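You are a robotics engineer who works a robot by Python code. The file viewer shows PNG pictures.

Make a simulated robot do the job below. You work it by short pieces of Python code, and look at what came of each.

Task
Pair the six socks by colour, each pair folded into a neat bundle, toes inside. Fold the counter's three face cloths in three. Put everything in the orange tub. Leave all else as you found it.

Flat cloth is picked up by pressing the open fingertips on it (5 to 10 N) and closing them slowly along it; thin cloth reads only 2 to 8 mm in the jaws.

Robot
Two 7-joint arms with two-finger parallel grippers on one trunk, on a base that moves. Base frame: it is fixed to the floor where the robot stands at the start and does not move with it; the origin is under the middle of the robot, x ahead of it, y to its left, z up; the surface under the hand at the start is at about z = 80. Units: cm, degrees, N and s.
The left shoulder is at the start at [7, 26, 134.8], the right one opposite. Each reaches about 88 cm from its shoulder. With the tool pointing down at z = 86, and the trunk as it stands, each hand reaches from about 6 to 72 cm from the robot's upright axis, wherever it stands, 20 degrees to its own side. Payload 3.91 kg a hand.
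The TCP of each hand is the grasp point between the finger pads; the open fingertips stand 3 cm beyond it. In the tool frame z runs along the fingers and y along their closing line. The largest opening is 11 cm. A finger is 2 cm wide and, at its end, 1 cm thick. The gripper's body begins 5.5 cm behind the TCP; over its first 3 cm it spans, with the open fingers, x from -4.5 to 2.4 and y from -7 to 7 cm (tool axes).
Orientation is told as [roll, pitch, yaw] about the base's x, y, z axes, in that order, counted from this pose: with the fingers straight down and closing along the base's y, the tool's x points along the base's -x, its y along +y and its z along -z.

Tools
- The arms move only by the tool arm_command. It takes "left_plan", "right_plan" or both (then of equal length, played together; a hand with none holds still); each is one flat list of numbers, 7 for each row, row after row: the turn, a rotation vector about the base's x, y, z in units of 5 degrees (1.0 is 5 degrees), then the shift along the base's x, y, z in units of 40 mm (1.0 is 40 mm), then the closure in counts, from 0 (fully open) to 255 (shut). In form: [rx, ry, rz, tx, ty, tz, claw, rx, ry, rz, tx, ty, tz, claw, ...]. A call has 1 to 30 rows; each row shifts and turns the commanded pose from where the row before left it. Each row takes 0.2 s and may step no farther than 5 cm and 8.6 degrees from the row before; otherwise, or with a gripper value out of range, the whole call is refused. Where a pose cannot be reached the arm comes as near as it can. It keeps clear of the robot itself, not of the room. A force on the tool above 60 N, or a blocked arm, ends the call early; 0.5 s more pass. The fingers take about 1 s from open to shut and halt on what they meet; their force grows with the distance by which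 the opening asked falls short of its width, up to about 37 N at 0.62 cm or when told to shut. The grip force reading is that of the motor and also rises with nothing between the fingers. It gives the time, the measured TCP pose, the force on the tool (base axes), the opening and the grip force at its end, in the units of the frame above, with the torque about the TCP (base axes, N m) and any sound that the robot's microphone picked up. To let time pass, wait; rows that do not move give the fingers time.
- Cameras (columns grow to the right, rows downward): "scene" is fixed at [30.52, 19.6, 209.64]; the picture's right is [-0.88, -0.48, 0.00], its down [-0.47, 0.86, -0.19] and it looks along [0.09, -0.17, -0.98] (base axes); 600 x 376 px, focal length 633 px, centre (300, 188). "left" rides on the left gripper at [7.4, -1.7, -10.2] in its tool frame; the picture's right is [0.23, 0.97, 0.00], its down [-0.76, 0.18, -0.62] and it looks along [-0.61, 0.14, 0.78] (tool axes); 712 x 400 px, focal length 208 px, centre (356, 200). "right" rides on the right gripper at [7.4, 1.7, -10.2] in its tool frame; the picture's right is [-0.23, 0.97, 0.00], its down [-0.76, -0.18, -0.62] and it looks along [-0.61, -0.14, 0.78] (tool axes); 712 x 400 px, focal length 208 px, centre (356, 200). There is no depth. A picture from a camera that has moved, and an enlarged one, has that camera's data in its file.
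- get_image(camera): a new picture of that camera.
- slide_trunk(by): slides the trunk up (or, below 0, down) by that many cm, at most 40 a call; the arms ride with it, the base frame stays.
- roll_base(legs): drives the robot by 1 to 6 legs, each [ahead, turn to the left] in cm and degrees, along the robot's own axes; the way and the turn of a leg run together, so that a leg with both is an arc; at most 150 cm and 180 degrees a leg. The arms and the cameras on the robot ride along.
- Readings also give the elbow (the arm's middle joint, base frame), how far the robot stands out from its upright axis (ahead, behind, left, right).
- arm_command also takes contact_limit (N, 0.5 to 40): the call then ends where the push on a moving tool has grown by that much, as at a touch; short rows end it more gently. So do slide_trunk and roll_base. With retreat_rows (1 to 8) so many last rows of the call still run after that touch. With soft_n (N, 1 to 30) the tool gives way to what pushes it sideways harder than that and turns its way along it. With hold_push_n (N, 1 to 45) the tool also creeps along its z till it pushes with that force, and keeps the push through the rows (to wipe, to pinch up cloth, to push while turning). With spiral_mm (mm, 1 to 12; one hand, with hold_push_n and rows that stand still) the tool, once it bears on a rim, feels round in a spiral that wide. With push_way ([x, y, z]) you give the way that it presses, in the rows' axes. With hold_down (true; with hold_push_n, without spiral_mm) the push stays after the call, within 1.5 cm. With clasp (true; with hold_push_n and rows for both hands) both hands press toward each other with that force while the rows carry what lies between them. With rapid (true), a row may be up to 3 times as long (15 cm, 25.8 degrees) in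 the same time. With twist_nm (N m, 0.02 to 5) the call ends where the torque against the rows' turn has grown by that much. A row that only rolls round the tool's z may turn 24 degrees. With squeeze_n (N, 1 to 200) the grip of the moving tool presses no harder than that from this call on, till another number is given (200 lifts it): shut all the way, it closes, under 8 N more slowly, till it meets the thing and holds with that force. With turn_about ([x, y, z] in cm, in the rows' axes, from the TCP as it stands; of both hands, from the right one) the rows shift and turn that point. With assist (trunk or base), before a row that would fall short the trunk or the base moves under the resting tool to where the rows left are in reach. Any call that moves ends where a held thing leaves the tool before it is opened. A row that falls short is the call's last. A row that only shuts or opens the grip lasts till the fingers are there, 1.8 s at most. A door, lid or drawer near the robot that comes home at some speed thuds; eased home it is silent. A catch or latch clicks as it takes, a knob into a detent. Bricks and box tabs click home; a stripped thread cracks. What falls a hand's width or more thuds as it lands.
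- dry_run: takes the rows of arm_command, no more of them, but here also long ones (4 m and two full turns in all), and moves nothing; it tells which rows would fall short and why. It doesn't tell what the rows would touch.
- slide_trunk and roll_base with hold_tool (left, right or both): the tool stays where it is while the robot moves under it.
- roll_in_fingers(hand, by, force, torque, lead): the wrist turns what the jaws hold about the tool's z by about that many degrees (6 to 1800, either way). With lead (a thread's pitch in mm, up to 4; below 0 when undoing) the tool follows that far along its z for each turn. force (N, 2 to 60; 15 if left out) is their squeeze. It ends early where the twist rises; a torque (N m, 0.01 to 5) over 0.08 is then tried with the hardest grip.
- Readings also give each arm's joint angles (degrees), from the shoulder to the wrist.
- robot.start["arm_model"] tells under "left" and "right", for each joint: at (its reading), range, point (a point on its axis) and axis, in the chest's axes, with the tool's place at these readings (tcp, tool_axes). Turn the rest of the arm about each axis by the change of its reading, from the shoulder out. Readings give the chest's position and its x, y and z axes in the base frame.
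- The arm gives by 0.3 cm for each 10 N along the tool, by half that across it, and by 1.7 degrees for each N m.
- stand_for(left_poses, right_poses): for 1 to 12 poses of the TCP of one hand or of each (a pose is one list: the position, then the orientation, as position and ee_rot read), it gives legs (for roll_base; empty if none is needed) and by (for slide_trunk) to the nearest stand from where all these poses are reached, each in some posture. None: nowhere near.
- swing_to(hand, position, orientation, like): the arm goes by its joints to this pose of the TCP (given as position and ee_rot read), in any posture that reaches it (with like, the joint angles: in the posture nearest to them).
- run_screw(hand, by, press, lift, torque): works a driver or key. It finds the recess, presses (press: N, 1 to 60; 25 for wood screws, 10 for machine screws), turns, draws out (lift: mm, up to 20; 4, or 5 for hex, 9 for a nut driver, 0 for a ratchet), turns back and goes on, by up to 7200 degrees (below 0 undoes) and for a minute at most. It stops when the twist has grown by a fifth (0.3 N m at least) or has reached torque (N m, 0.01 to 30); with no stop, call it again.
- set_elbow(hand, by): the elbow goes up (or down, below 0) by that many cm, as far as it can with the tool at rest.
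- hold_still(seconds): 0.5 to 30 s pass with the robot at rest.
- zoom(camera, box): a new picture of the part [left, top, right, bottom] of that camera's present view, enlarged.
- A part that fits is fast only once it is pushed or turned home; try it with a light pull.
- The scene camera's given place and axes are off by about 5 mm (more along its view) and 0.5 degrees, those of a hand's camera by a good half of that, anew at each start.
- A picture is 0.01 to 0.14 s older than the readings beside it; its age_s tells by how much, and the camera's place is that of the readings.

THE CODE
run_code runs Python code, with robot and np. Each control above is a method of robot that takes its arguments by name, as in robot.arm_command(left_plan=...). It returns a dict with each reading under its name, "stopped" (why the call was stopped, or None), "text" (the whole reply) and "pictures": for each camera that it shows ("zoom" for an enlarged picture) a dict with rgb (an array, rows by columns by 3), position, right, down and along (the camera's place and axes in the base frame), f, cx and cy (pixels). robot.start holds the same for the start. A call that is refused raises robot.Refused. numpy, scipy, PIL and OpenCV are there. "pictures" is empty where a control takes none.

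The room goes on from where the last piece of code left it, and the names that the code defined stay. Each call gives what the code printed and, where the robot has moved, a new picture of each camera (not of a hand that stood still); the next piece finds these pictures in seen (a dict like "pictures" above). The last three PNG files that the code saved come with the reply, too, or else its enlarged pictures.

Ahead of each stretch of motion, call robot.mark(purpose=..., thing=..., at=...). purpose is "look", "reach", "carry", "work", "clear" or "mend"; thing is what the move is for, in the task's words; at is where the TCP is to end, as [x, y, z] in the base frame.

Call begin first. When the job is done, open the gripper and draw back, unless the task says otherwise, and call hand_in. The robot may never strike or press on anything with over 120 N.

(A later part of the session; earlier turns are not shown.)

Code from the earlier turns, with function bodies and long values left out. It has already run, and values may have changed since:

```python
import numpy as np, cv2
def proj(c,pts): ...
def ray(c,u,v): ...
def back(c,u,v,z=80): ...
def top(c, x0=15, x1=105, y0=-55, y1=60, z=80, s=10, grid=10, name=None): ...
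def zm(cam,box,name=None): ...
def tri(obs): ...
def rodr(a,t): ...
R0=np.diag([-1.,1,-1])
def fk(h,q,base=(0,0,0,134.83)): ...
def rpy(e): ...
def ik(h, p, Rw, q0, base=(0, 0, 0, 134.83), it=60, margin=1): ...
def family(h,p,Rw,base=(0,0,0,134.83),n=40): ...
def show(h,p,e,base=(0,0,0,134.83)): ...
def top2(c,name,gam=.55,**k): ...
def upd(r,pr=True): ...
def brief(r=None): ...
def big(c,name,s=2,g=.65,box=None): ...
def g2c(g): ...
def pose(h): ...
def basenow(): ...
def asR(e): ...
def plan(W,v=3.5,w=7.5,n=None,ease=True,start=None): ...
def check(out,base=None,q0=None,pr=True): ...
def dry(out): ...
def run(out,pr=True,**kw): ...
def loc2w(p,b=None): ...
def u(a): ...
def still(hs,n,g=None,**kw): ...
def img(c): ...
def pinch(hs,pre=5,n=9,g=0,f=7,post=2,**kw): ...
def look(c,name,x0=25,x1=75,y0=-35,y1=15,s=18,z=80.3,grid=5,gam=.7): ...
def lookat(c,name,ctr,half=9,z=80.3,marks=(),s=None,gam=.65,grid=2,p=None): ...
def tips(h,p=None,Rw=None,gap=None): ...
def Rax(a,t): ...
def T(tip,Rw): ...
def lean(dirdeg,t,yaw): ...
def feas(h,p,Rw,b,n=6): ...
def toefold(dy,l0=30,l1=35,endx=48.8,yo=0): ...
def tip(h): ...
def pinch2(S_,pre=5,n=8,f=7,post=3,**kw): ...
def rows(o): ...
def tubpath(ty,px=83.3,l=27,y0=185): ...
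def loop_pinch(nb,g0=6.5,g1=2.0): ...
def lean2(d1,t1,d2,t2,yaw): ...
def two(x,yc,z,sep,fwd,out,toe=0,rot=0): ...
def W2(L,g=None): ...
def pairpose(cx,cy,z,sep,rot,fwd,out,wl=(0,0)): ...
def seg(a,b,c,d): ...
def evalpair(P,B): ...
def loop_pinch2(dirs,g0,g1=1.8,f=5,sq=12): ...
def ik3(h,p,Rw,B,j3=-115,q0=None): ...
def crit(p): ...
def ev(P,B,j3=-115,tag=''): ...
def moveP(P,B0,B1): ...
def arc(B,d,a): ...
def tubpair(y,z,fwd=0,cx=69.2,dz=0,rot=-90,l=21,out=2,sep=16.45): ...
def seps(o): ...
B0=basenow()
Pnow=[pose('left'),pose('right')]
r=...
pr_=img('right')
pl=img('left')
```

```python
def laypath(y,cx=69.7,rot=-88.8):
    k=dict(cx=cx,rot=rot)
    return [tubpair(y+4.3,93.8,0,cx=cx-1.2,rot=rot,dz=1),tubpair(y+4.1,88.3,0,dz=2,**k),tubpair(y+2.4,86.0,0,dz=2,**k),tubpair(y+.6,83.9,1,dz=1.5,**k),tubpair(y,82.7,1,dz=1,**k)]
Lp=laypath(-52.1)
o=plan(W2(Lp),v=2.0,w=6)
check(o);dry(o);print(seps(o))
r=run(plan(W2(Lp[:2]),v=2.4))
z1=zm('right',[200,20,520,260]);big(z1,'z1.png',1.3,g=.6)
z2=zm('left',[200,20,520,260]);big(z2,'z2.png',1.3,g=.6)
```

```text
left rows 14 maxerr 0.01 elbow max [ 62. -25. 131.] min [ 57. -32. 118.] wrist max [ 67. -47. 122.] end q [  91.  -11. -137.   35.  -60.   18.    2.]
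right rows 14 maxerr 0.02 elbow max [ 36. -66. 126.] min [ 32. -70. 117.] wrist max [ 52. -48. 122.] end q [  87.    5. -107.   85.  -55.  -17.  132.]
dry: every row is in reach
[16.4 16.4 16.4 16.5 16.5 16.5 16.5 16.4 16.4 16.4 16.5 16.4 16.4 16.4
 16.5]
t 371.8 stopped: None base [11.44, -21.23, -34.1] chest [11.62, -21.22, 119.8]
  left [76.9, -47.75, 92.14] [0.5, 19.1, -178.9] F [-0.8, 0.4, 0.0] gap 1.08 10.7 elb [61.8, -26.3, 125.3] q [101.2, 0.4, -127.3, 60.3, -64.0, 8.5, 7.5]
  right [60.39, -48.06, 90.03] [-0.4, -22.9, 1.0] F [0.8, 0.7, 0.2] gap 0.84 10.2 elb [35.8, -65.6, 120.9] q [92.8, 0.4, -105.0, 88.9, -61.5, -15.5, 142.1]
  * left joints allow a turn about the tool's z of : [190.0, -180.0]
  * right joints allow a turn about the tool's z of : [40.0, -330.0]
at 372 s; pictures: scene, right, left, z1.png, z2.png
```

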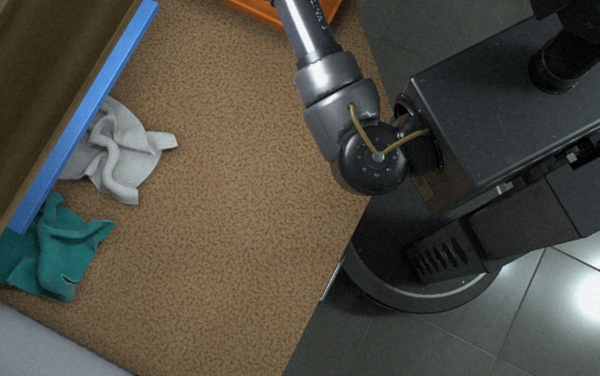

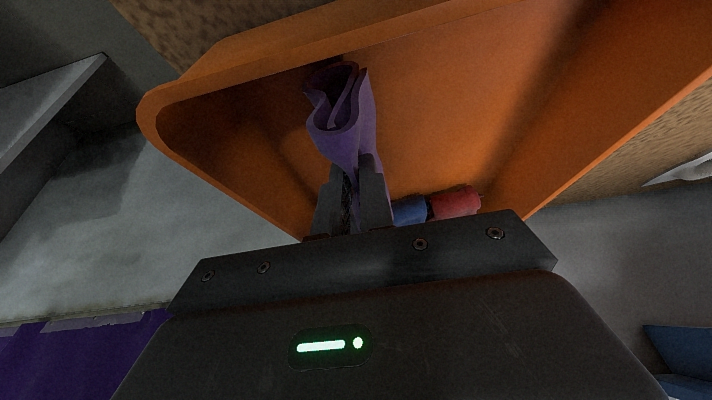

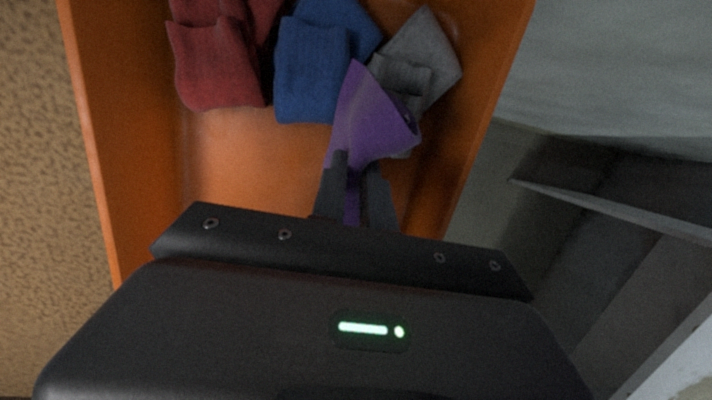

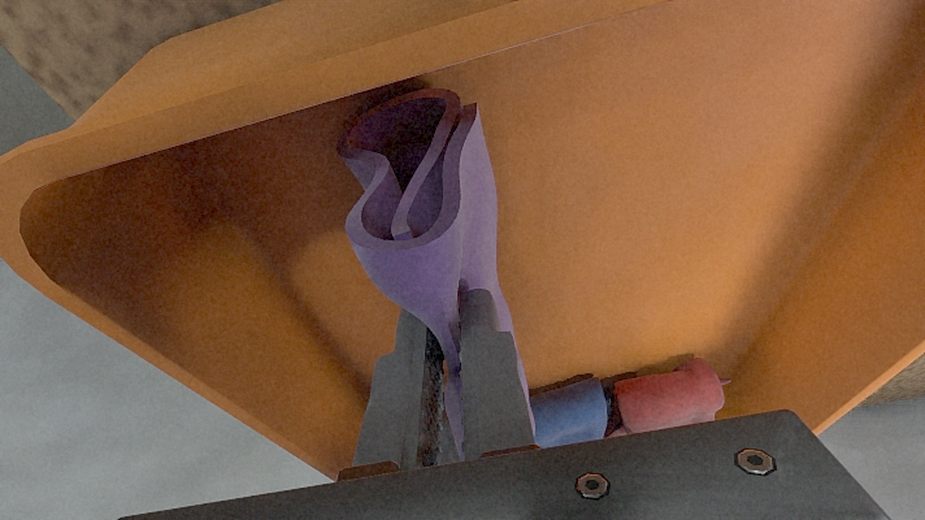

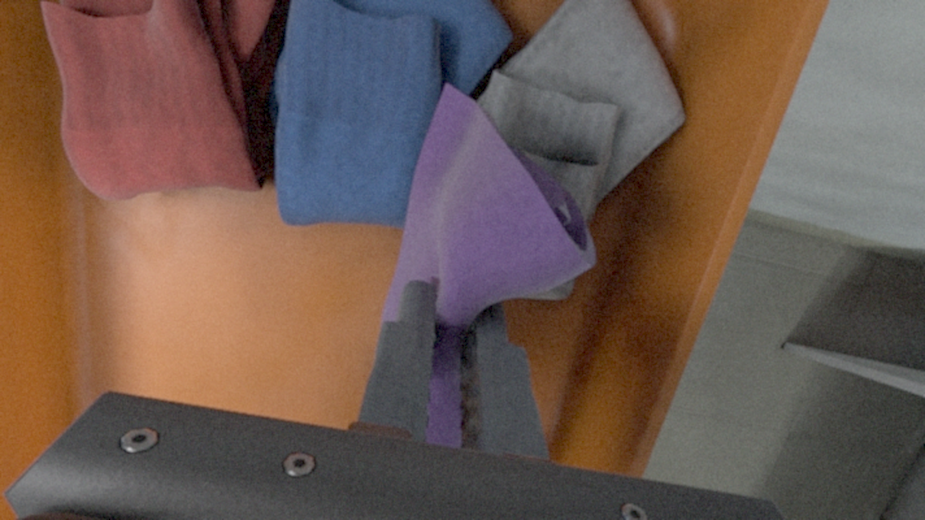

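```python
k=dict(cx=69.6,rot=-88.8);y=-52.1
Lp=[tubpair(y+1.9,86.9,0,dz=2,**k),tubpair(y+.2,84.6,1,dz=1.8,**k),tubpair(y-.1,83.0,1,dz=1.6,**k)]
r=run(plan(W2(Lp),v=1.4))
z1=zm('right',[200,20,520,260]);big(z1,'z1.png',1.3,g=.5)
z2=zm('left',[200,20,520,260]);big(z2,'z2.png',1.3,g=.6)
```

```text
t 373.7 stopped: None base [11.44, -21.23, -34.1] chest [11.63, -21.26, 119.78]
  left [76.8, -52.1, 86.59] [-0.5, 19.0, -179.0] F [-0.4, -0.2, 0.2] gap 1.08 10.5 elb [56.7, -32.2, 117.5] q [89.5, -11.7, -130.4, 31.8, -64.6, 14.1, -3.6]
  right [60.26, -52.46, 84.95] [0.4, -23.2, 1.4] F [0.6, 0.2, 0.3] gap 0.84 10.6 elb [34.0, -68.3, 117.6] q [88.2, 5.2, -109.2, 85.8, -53.4, -16.4, 132.8]
  * left joints allow a turn about the tool's z of : [180.0, -190.0]
  * right joints allow a turn about the tool's z of : [50.0, -320.0]
at 374 s; pictures: scene, right, left, z1.png, z2.png
```

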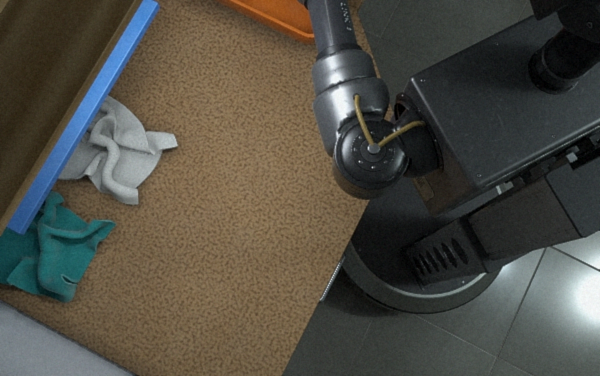

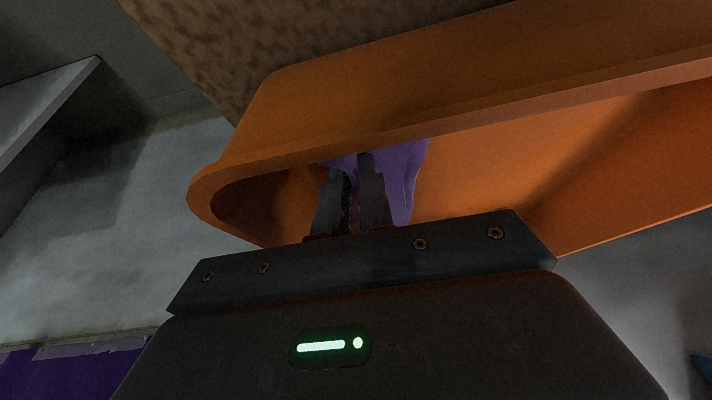

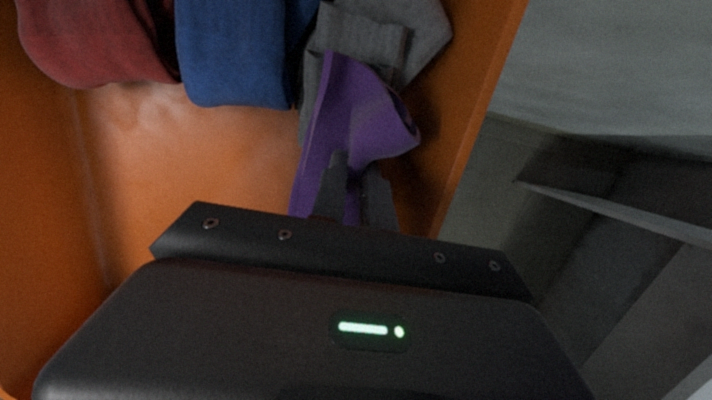

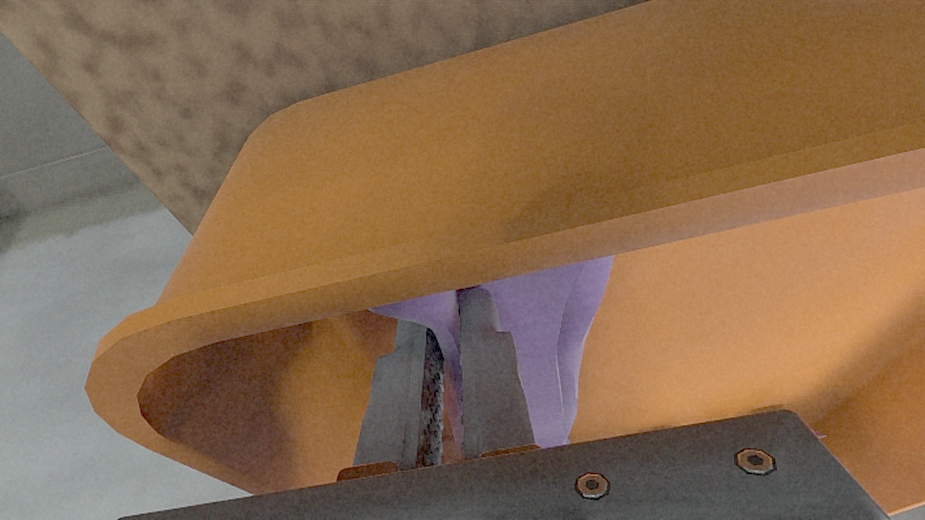

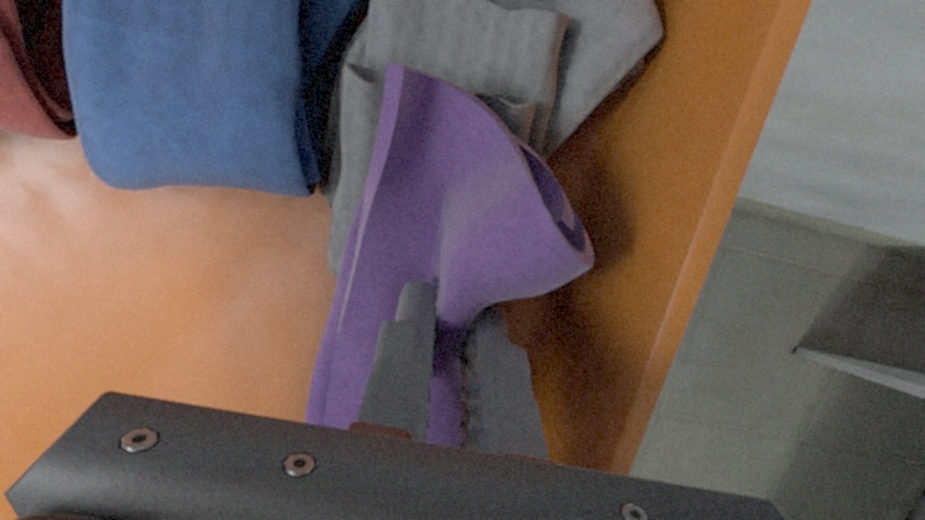

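```python
robot.mark(purpose='clear',thing='folded purple face cloth',at=[54,-47,95])
r=run(plan(W2([tubpair(y-.1,83.0,1,dz=1.6,**k)],[5.0]),n=4,ease=False),pr=False,squeeze_n=200)
Lp=[tubpair(y-.1,88,1,dz=1.2,cx=68.6,rot=-88.8),tubpair(y+4,92,0,dz=0,cx=63,rot=-85,sep=18)]
o=plan(W2(Lp,[5,4.2]),v=2.4);check(o)
r=run(o)
pr_=img('right');big(pr_,'r.png',2,g=.55)
pl=img('left');big(pl,'l.png',2)
```

```text
left rows 8 maxerr 0.01 elbow max [ 63. -25. 127.] min [ 57. -32. 117.] wrist max [ 66. -47. 120.] end q [ 102.    4. -114.   74.  -75.   -1.   19.]
right rows 8 maxerr 0.01 elbow max [ 34. -68. 125.] min [ 33. -70. 118.] wrist max [ 51. -50. 120.] end q [ 100.    8. -103.  110.  -67.  -16.  152.]
t 377.0 stopped: None base [11.44, -21.23, -34.1] chest [11.62, -21.25, 119.76]
  left [70.95, -47.31, 94.8] [1.6, 18.8, -175.3] F [0.1, 0.2, 0.2] gap 4.26 0.1 elb [62.4, -24.9, 127.4] q [103.8, 3.0, -117.7, 74.9, -72.4, 1.9, 20.0]
  right [52.87, -48.97, 94.72] [-2.0, -23.0, 5.2] F [0.1, 0.5, -0.1] gap 4.11 0.0 elb [32.8, -69.4, 125.3] q [99.5, 7.8, -103.1, 110.6, -66.9, -16.7, 152.7]
  * left joints allow a turn about the tool's z of : [200.0, -150.0]
  * right joints allow a turn about the tool's z of : [20.0, -340.0]
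at 377 s; pictures: scene, right, left, r.png, l.png
```

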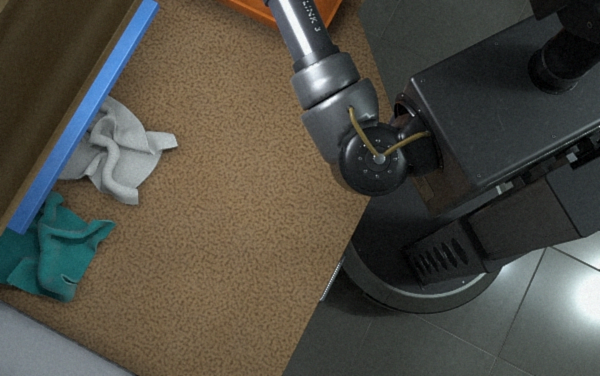

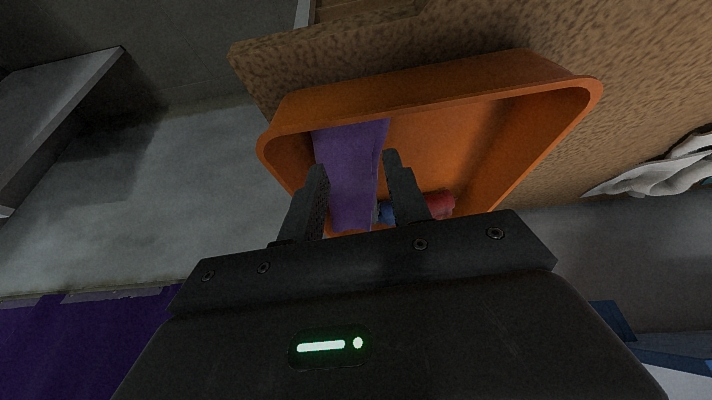

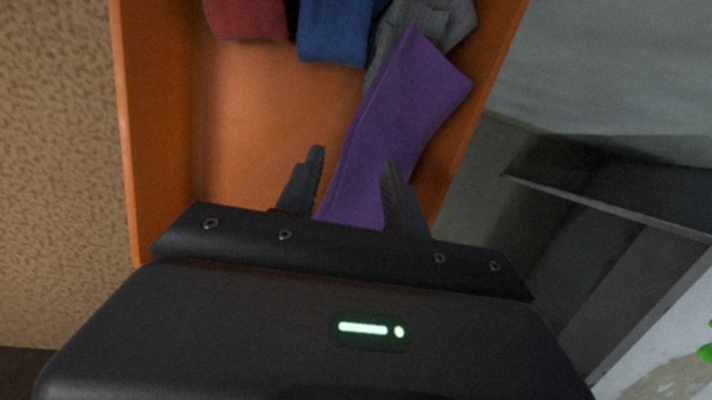

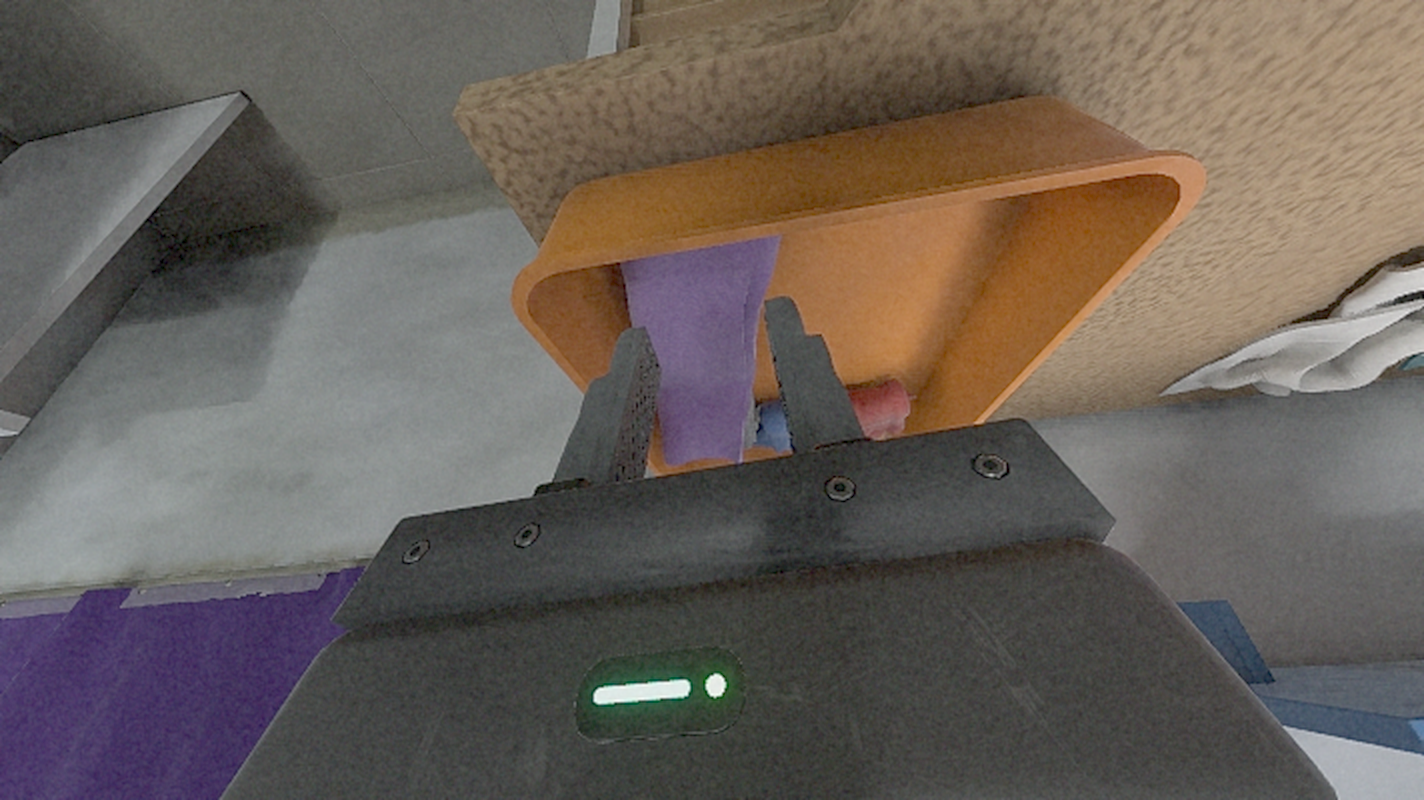

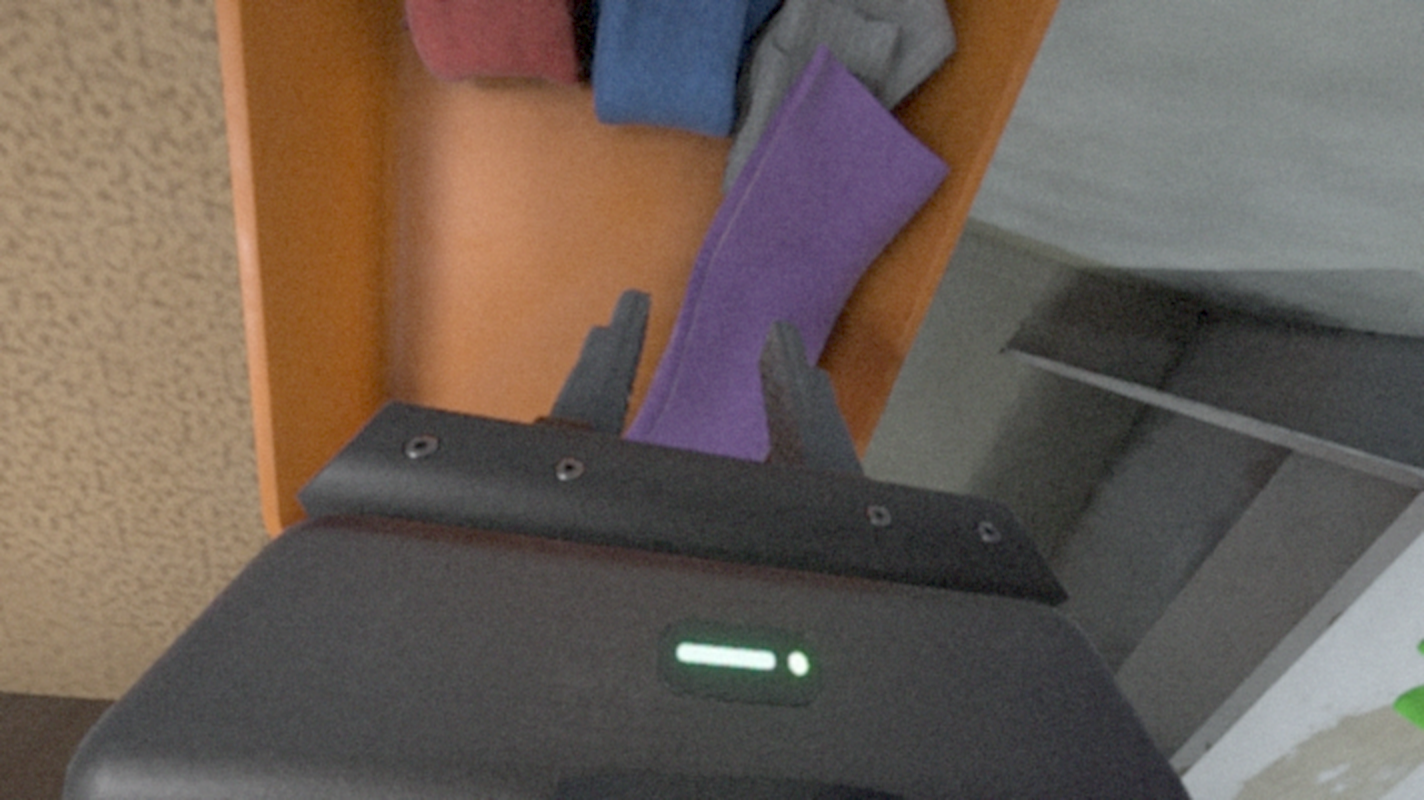

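```python
z2=zm('left',[300,0,500,170]);big(z2,'z2.png',1.5,g=.55)
lookat('left','l2.png',(74,-46),half=15,z=82,p=pl,s=30)
z1=zm('right',[280,100,480,245]);big(z1,'z1.png',1.5,g=.45)
```

```text
at 377 s; pictures: z2.png, l2.png, z1.png
```

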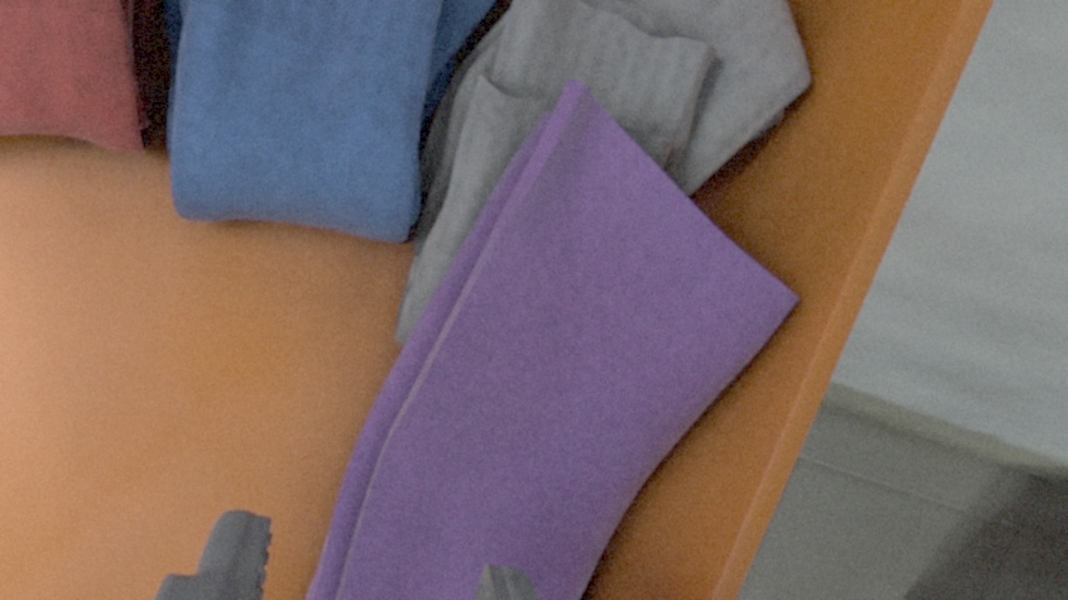

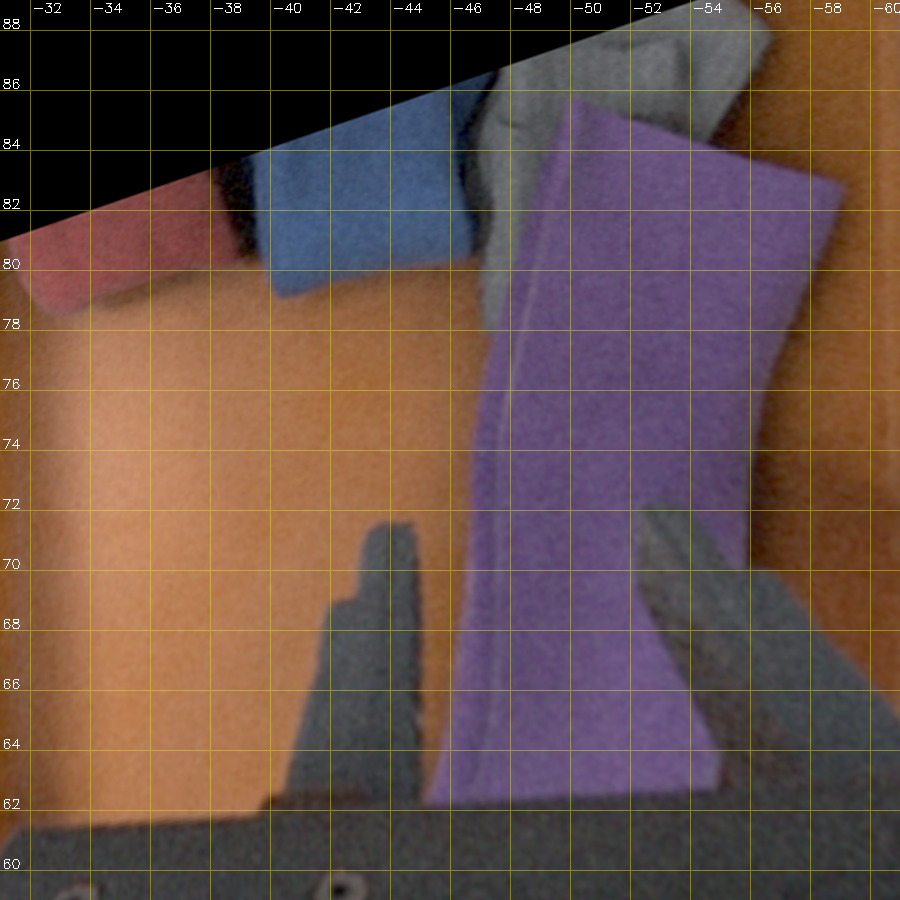

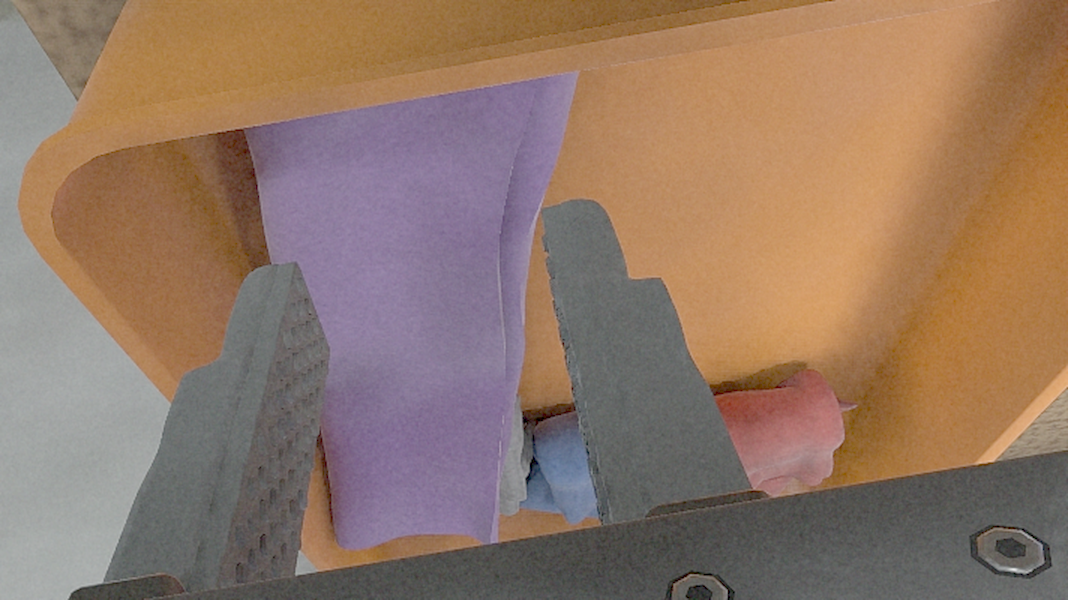

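```python
zw=zm('scene',[50,90,200,215]);big(zw,'zw.png',1.6,g=.7)
lookat('scene','w.png',(78,10),half=13,z=80.5,p=zw)
z1=zm('right',[570,90,712,210]);big(z1,'z1.png',1.5,g=.6)
```

```text
at 377 s; pictures: zw.png, w.png, z1.png
```

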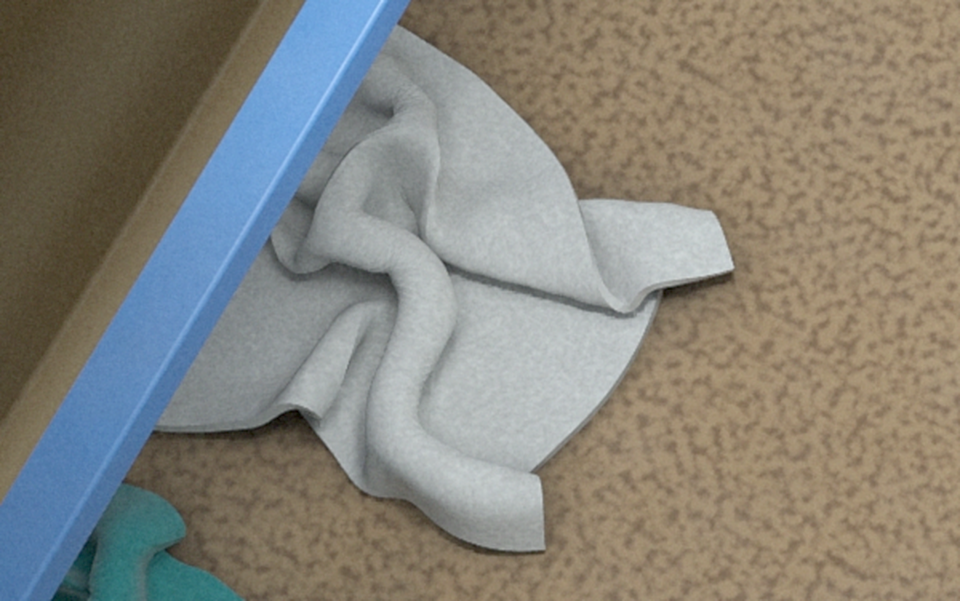

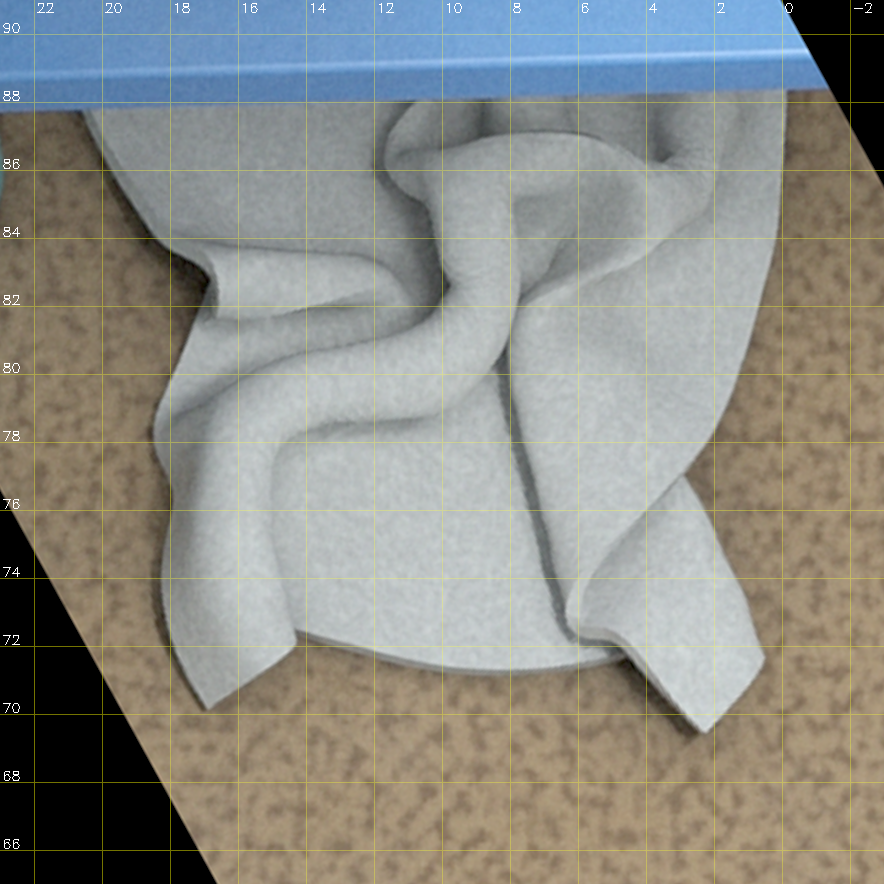

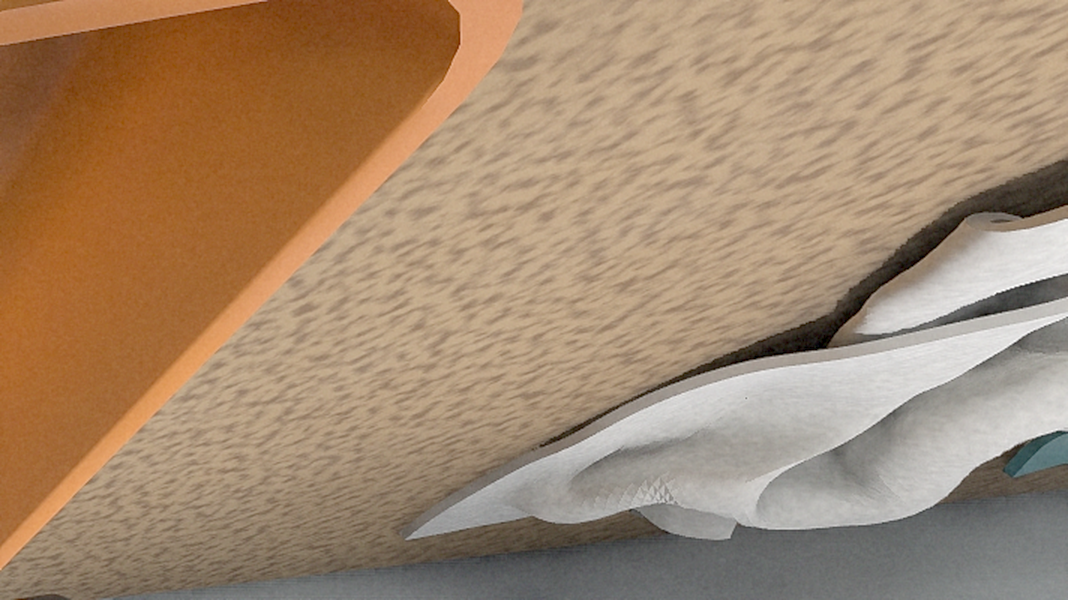

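```python
B0=basenow();B1=arc(B0,-3.3,49);print(np.round(B1,1))
Rl=lean2(215,15,0,0,-112);Rr=lean2(255,12,0,0,95)
Ppost=[(T([61.5,4,91.5],Rl),Rl),(T([50,-15,91.5],Rr),Rr)]
Ppre=moveP(Ppost,B1,B0)
for f_ in (0,.25,.5,.75,1):
    Bm=arc(B0,-3.3*f_,49*f_);Pm=moveP(Ppre,B0,Bm);ev(Pm,Bm,-118,tag=str(f_))
    p,Rw=Pm[0];print('   cam',(p+Rw@R0@[7.4,-1.7,-10.2]).round(1))
o=plan(W2([Ppre],[4.5]),v=2.6,w=8);check(o);dry(o)
```

```text
[  8.5 -20.7  14.9 119.8]
0 err 0.0 0.0 gap 20.8 Lq [ 107.    7. -118.   95.  -67.    1.   50.] Lelb [ 63. -23. 130.] 87.5 LJ5 [ 58. -43. 120.] 77.1 Rq2 11.0 Rq7 121.0
   cam [ 68.  -40.2 105.6]
0.25 err 0.0 0.0 gap 20.8 Lq [ 107.    7. -118.   95.  -67.    1.   50.] Lelb [ 62. -11. 130.] 85.9 LJ5 [ 60. -33. 120.] 80.0 Rq2 11.0 Rq7 121.0
   cam [ 70.  -27.4 105.6]
0.5 err 0.0 0.0 gap 20.8 Lq [ 107.    7. -118.   95.  -67.    1.   50.] Lelb [ 58.  -0. 130.] 81.9 LJ5 [ 61. -22. 120.] 80.5 Rq2 11.0 Rq7 121.0
   cam [ 69.3 -14.5 105.6]
0.75 err 0.0 0.0 gap 20.8 Lq [ 107.    7. -118.   95.  -67.    1.   50.] Lelb [ 52.   9. 130.] 75.6 LJ5 [ 59. -11. 120.] 78.7 Rq2 11.0 Rq7 121.0
   cam [ 65.8  -2.  105.6]
1 err 0.0 0.0 gap 20.8 Lq [ 107.    7. -118.   95.  -67.    1.   50.] Lelb [ 43.  18. 130.] 67.5 LJ5 [ 55.  -0. 120.] 74.7 Rq2 11.0 Rq7 121.0
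   cam [ 59.7   9.4 105.6]
left rows 7 maxerr 0.01 elbow max [ 64. -22. 127.] min [ 62. -25. 127.] wrist max [ 62. -43. 120.] end q [ 103.    9. -110.   94.  -75.   -3.   47.]
right rows 7 maxerr 0.01 elbow max [ 33. -69. 127.] min [ 30. -73. 125.] wrist max [ 44. -50. 121.] end q [ 102.   14. -104.  125.  -66.   -6.  120.]
dry: every row is in reach
at 377 s; pictures: scene
```

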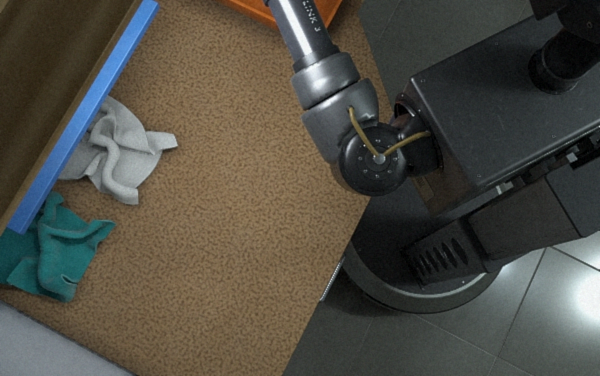

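```python
Ppost=[(T([61.5,1.5,91],Rl),Rl),(T([50,-17,91.5],Rr),Rr)]
Ppre=moveP(Ppost,B1,B0)
RwL=lean2(165,7,-105,10,-105)
cL=np.array([70.3,17.3,80.9])
robot.mark(purpose='reach',thing='white face cloth',at=[float(x) for x in T(cL,RwL)])
r=run(plan(W2([Ppre],[4.5]),v=2.6,w=8),pr=False)
print(r['stopped'])
r=upd(robot.roll_base(legs=[[-3.3,49]]))
o=plan({'left':[(T([66,11,90],lean2(190,10,-105,8,-108)),lean2(190,10,-105,8,-108),4.6),(T(cL+[-.6,-.5,5.6],RwL),RwL,4.6)]},v=3)
check(o);dry(o)
```

```text
None
t 381.8 stopped: None base [8.25, -20.96, 15.3] chest [8.49, -20.68, 119.76]
  left [60.83, 1.3, 93.9] [8.2, 12.5, -110.5] F [0.0, 0.2, 0.2] gap 4.26 0.0 elb [44.1, 16.2, 127.8] q [104.0, 4.5, -113.1, 92.5, -72.1, -1.2, 50.6]
  right [49.85, -17.36, 94.42] [-4.0, -10.8, 95.4] F [-0.3, 0.6, -0.4] gap 4.41 0.1 elb [59.3, -42.2, 126.8] q [102.1, 17.0, -104.2, 128.3, -67.2, -6.3, 120.2]
left rows 8 maxerr 0.02 elbow max [ 44.  21. 128.] min [ 43.  16. 123.] wrist max [ 64.  12. 120.] end q [  97.   10. -122.   61.  -63.    9.   24.]
dry: every row is in reach
at 382 s; pictures: scene, right, left
```

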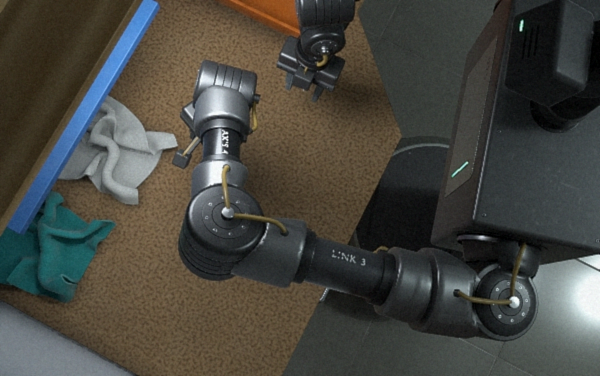

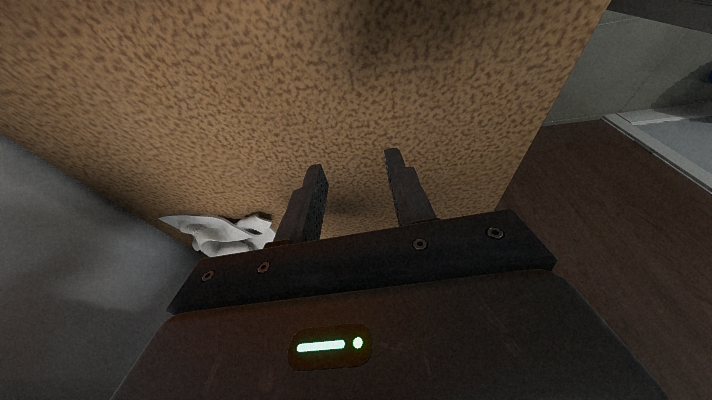

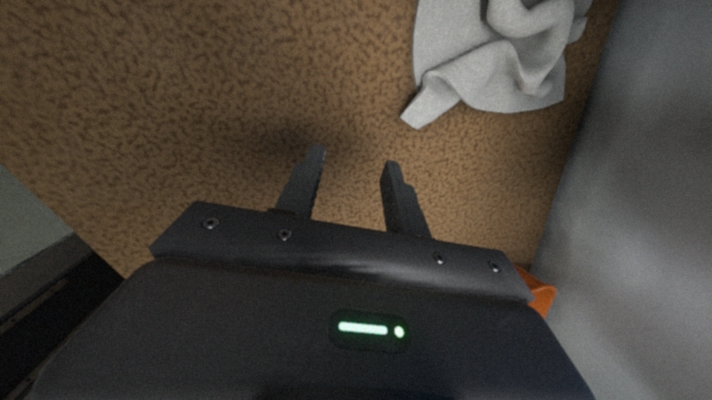

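```python
r=run(o)
pl=img('left')
z2=zm('left',[260,50,480,230]);big(z2,'z2.png',1.5,g=.7)
lookat('left','l2.png',(72,16),half=6,z=80.5,marks=tips('left',T(cL,RwL),RwL,4.6),p=z2)
```

```text
t 383.8 stopped: None base [8.25, -20.96, 15.3] chest [8.45, -20.72, 119.77]
  left [69.22, 16.33, 89.44] [7.1, 9.8, -104.5] F [-0.5, 0.0, 0.2] gap 4.56 0.1 elb [43.6, 20.0, 122.8] q [97.0, 10.1, -120.8, 60.5, -64.1, 8.4, 22.9]
  right [49.82, -17.41, 94.44] [-4.0, -10.8, 95.4] F [-0.3, 0.3, -0.2] gap 4.41 0.1 elb [59.3, -42.2, 126.8] q [102.1, 17.0, -104.2, 128.3, -67.2, -6.3, 120.2]
  * left joints allow a turn about the tool's z of : [210.0, -160.0]
at 384 s; pictures: scene, left, z2.png, l2.png
```

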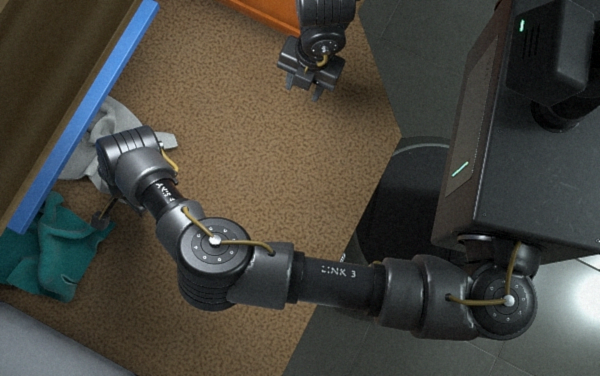

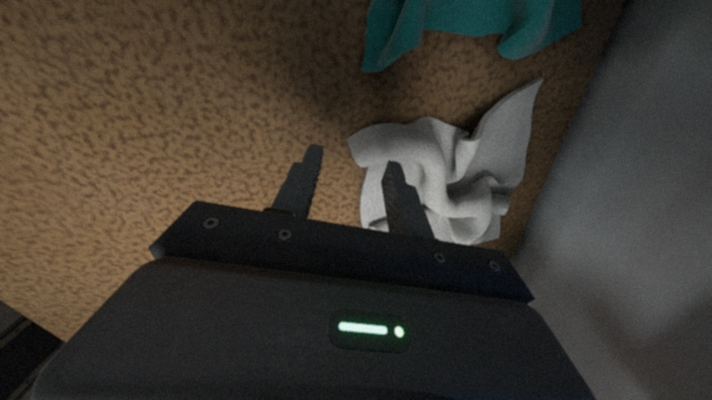

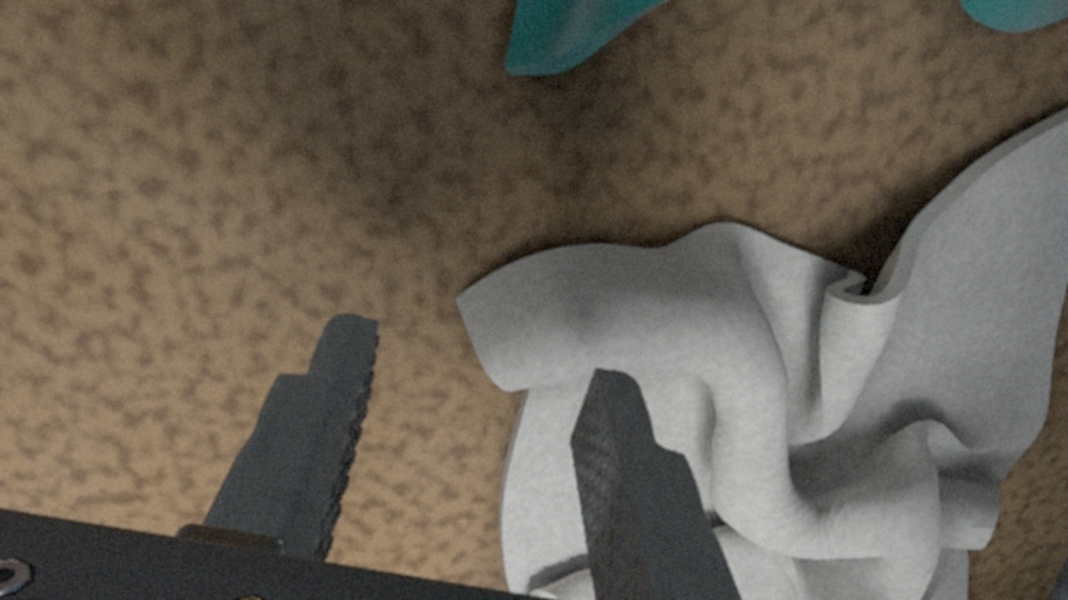

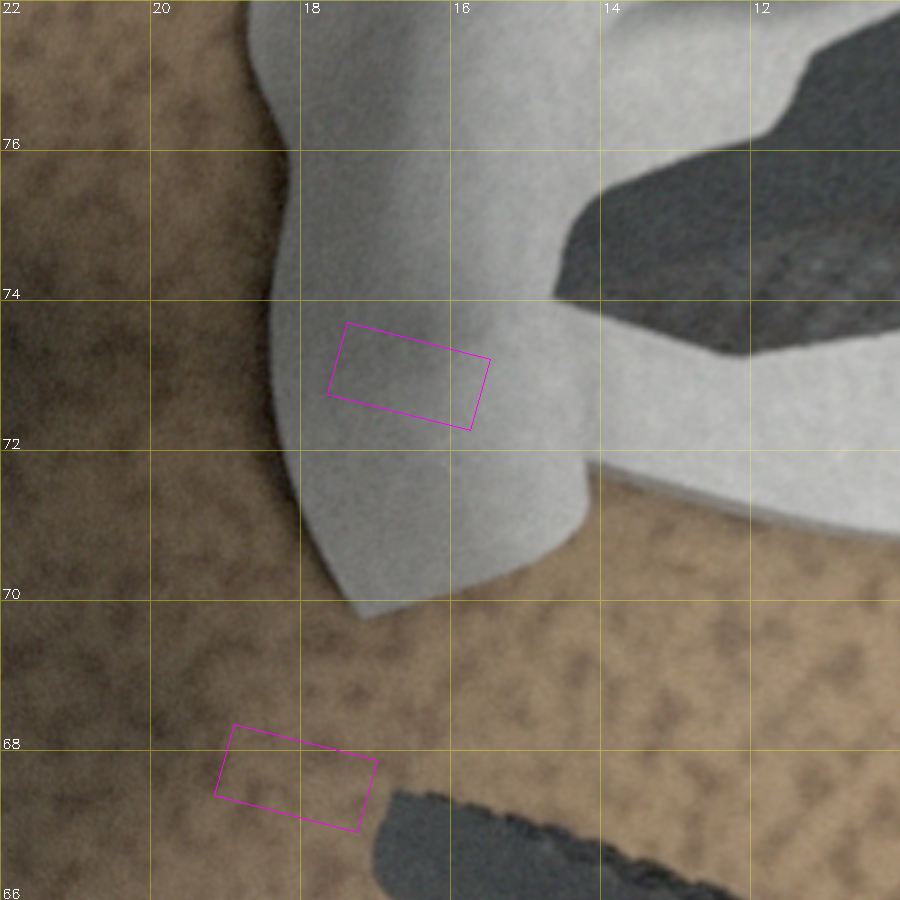

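```python
RwL=lean2(168,7,-102,9,-102)
cL=np.array([70.35,17.3,81.1])
o=plan({'left':[(T(cL+[0,0,2.6],RwL),RwL,3.9),(T(cL,RwL),RwL,3.9)]},v=1.8)
check(o)
r=run(o,pr=False)
r=pinch2({'left':1.45*u(-12)},pre=4,n=7,f=7,post=3,push_way=[0,0,-1])
print(tip('left'))
z2=zm('left',[260,60,480,240]);big(z2,'z2.png',1.5,g=.7)
```

```text
left rows 5 maxerr 0.02 elbow max [ 44.  20. 123.] min [ 44.  18. 119.] wrist max [ 65.  12. 115.] end q [  91.    7. -123.   51.  -60.    9.   22.]
t 388.3 stopped: None base [8.25, -20.96, 15.3] chest [8.32, -20.74, 119.77]
  left [71.12, 16.63, 83.47] [7.2, 9.2, -101.2] F [-3.9, 1.1, 7.2] gap 0.42 6.0 elb [44.8, 16.4, 117.2] q [88.7, 4.1, -123.8, 43.6, -60.3, 11.9, 19.3]
  right [49.72, -17.42, 94.49] [-4.1, -10.8, 95.4] F [-0.4, 0.3, -0.3] gap 4.41 0.2 elb [59.3, -42.2, 126.8] q [102.1, 17.0, -104.2, 128.2, -67.2, -6.3, 120.2]
  * left_mean force : [-4.1, 0.97, 7.33]
  * right_mean force : [-0.42, 0.36, -0.32]
  * left joints allow a turn about the tool's z of : [210.0, -360.0]
[71.58126748 17.02376667 80.5319428 ]
at 388 s; pictures: scene, left, z2.png
```

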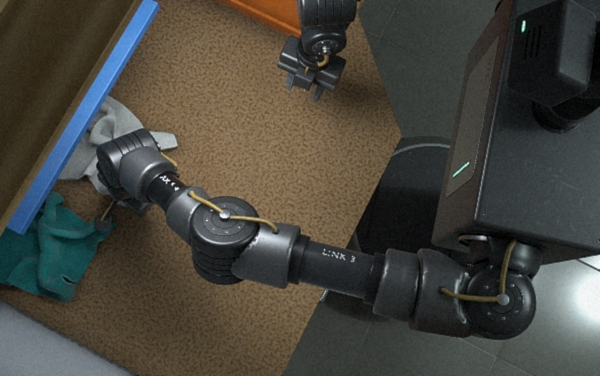

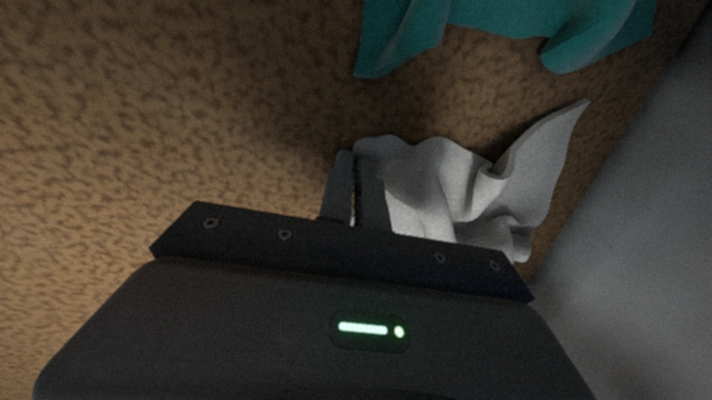

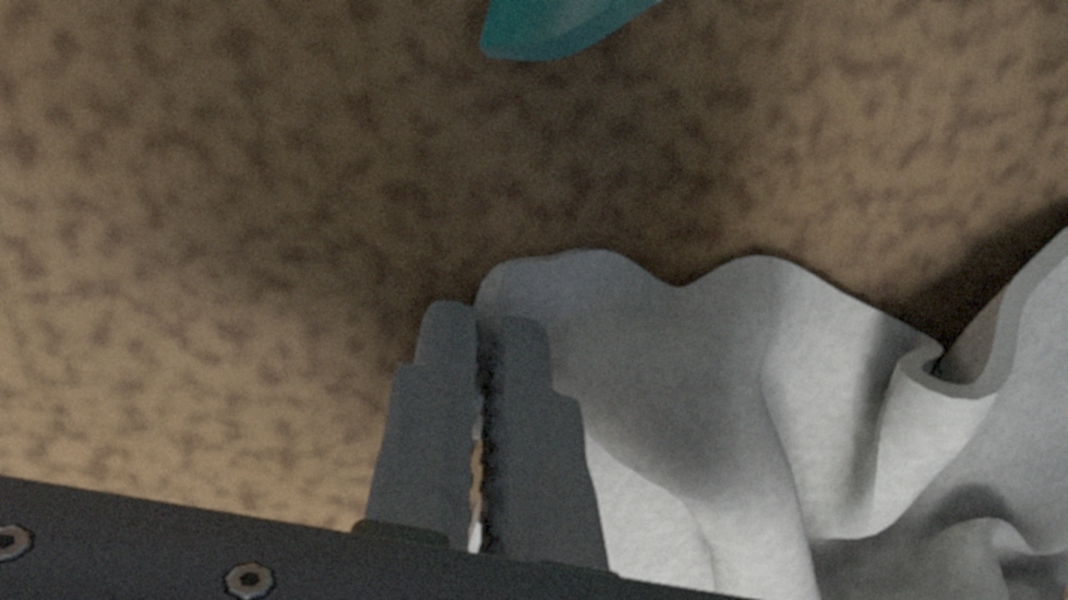

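```python
robot.mark(purpose='work',thing='white face cloth',at=[49,14,96])
Ra=lean2(180,10,-100,7,-104);Rb_=lean2(180,10,90,0,-106);Rc=lean2(180,8,90,5,-105)
o=plan({'left':[(T([67.5,15.5,85.5],Ra),Ra),(T([58.5,13,90.5],Rb_),Rb_),(T([49,14,93],Rc),Rc)]},v=2.6)
check(o);dry(o)
r=run(o)
zs=zm('scene',[90,70,330,260]);big(zs,'s2.png',1.6)
pr_=img('right');big(pr_,'r.png',2)
```

```text
left rows 12 maxerr 0.01 elbow max [ 45.  35. 127.] min [ 32.  16. 117.] wrist max [ 66.  17. 122.] end q [ 105.   40. -108.  120.  -69.    1.   49.]
dry: every row is in reach
t 391.2 stopped: None base [8.25, -20.96, 15.3] chest [8.46, -20.68, 119.8]
  left [48.72, 14.31, 95.62] [9.0, -2.7, -105.4] F [0.1, 0.3, 0.0] gap 0.42 5.5 elb [31.7, 35.3, 127.0] q [105.1, 39.6, -108.3, 120.0, -68.9, 0.8, 49.3]
  right [49.83, -17.38, 94.43] [-4.0, -10.8, 95.4] F [-0.4, 0.5, -0.5] gap 4.41 0.0 elb [59.3, -42.3, 126.8] q [102.0, 17.0, -104.2, 128.2, -67.2, -6.4, 120.2]
  * left joints allow a turn about the tool's z of : [220.0, -120.0]
at 391 s; pictures: scene, left, s2.png, r.png
```

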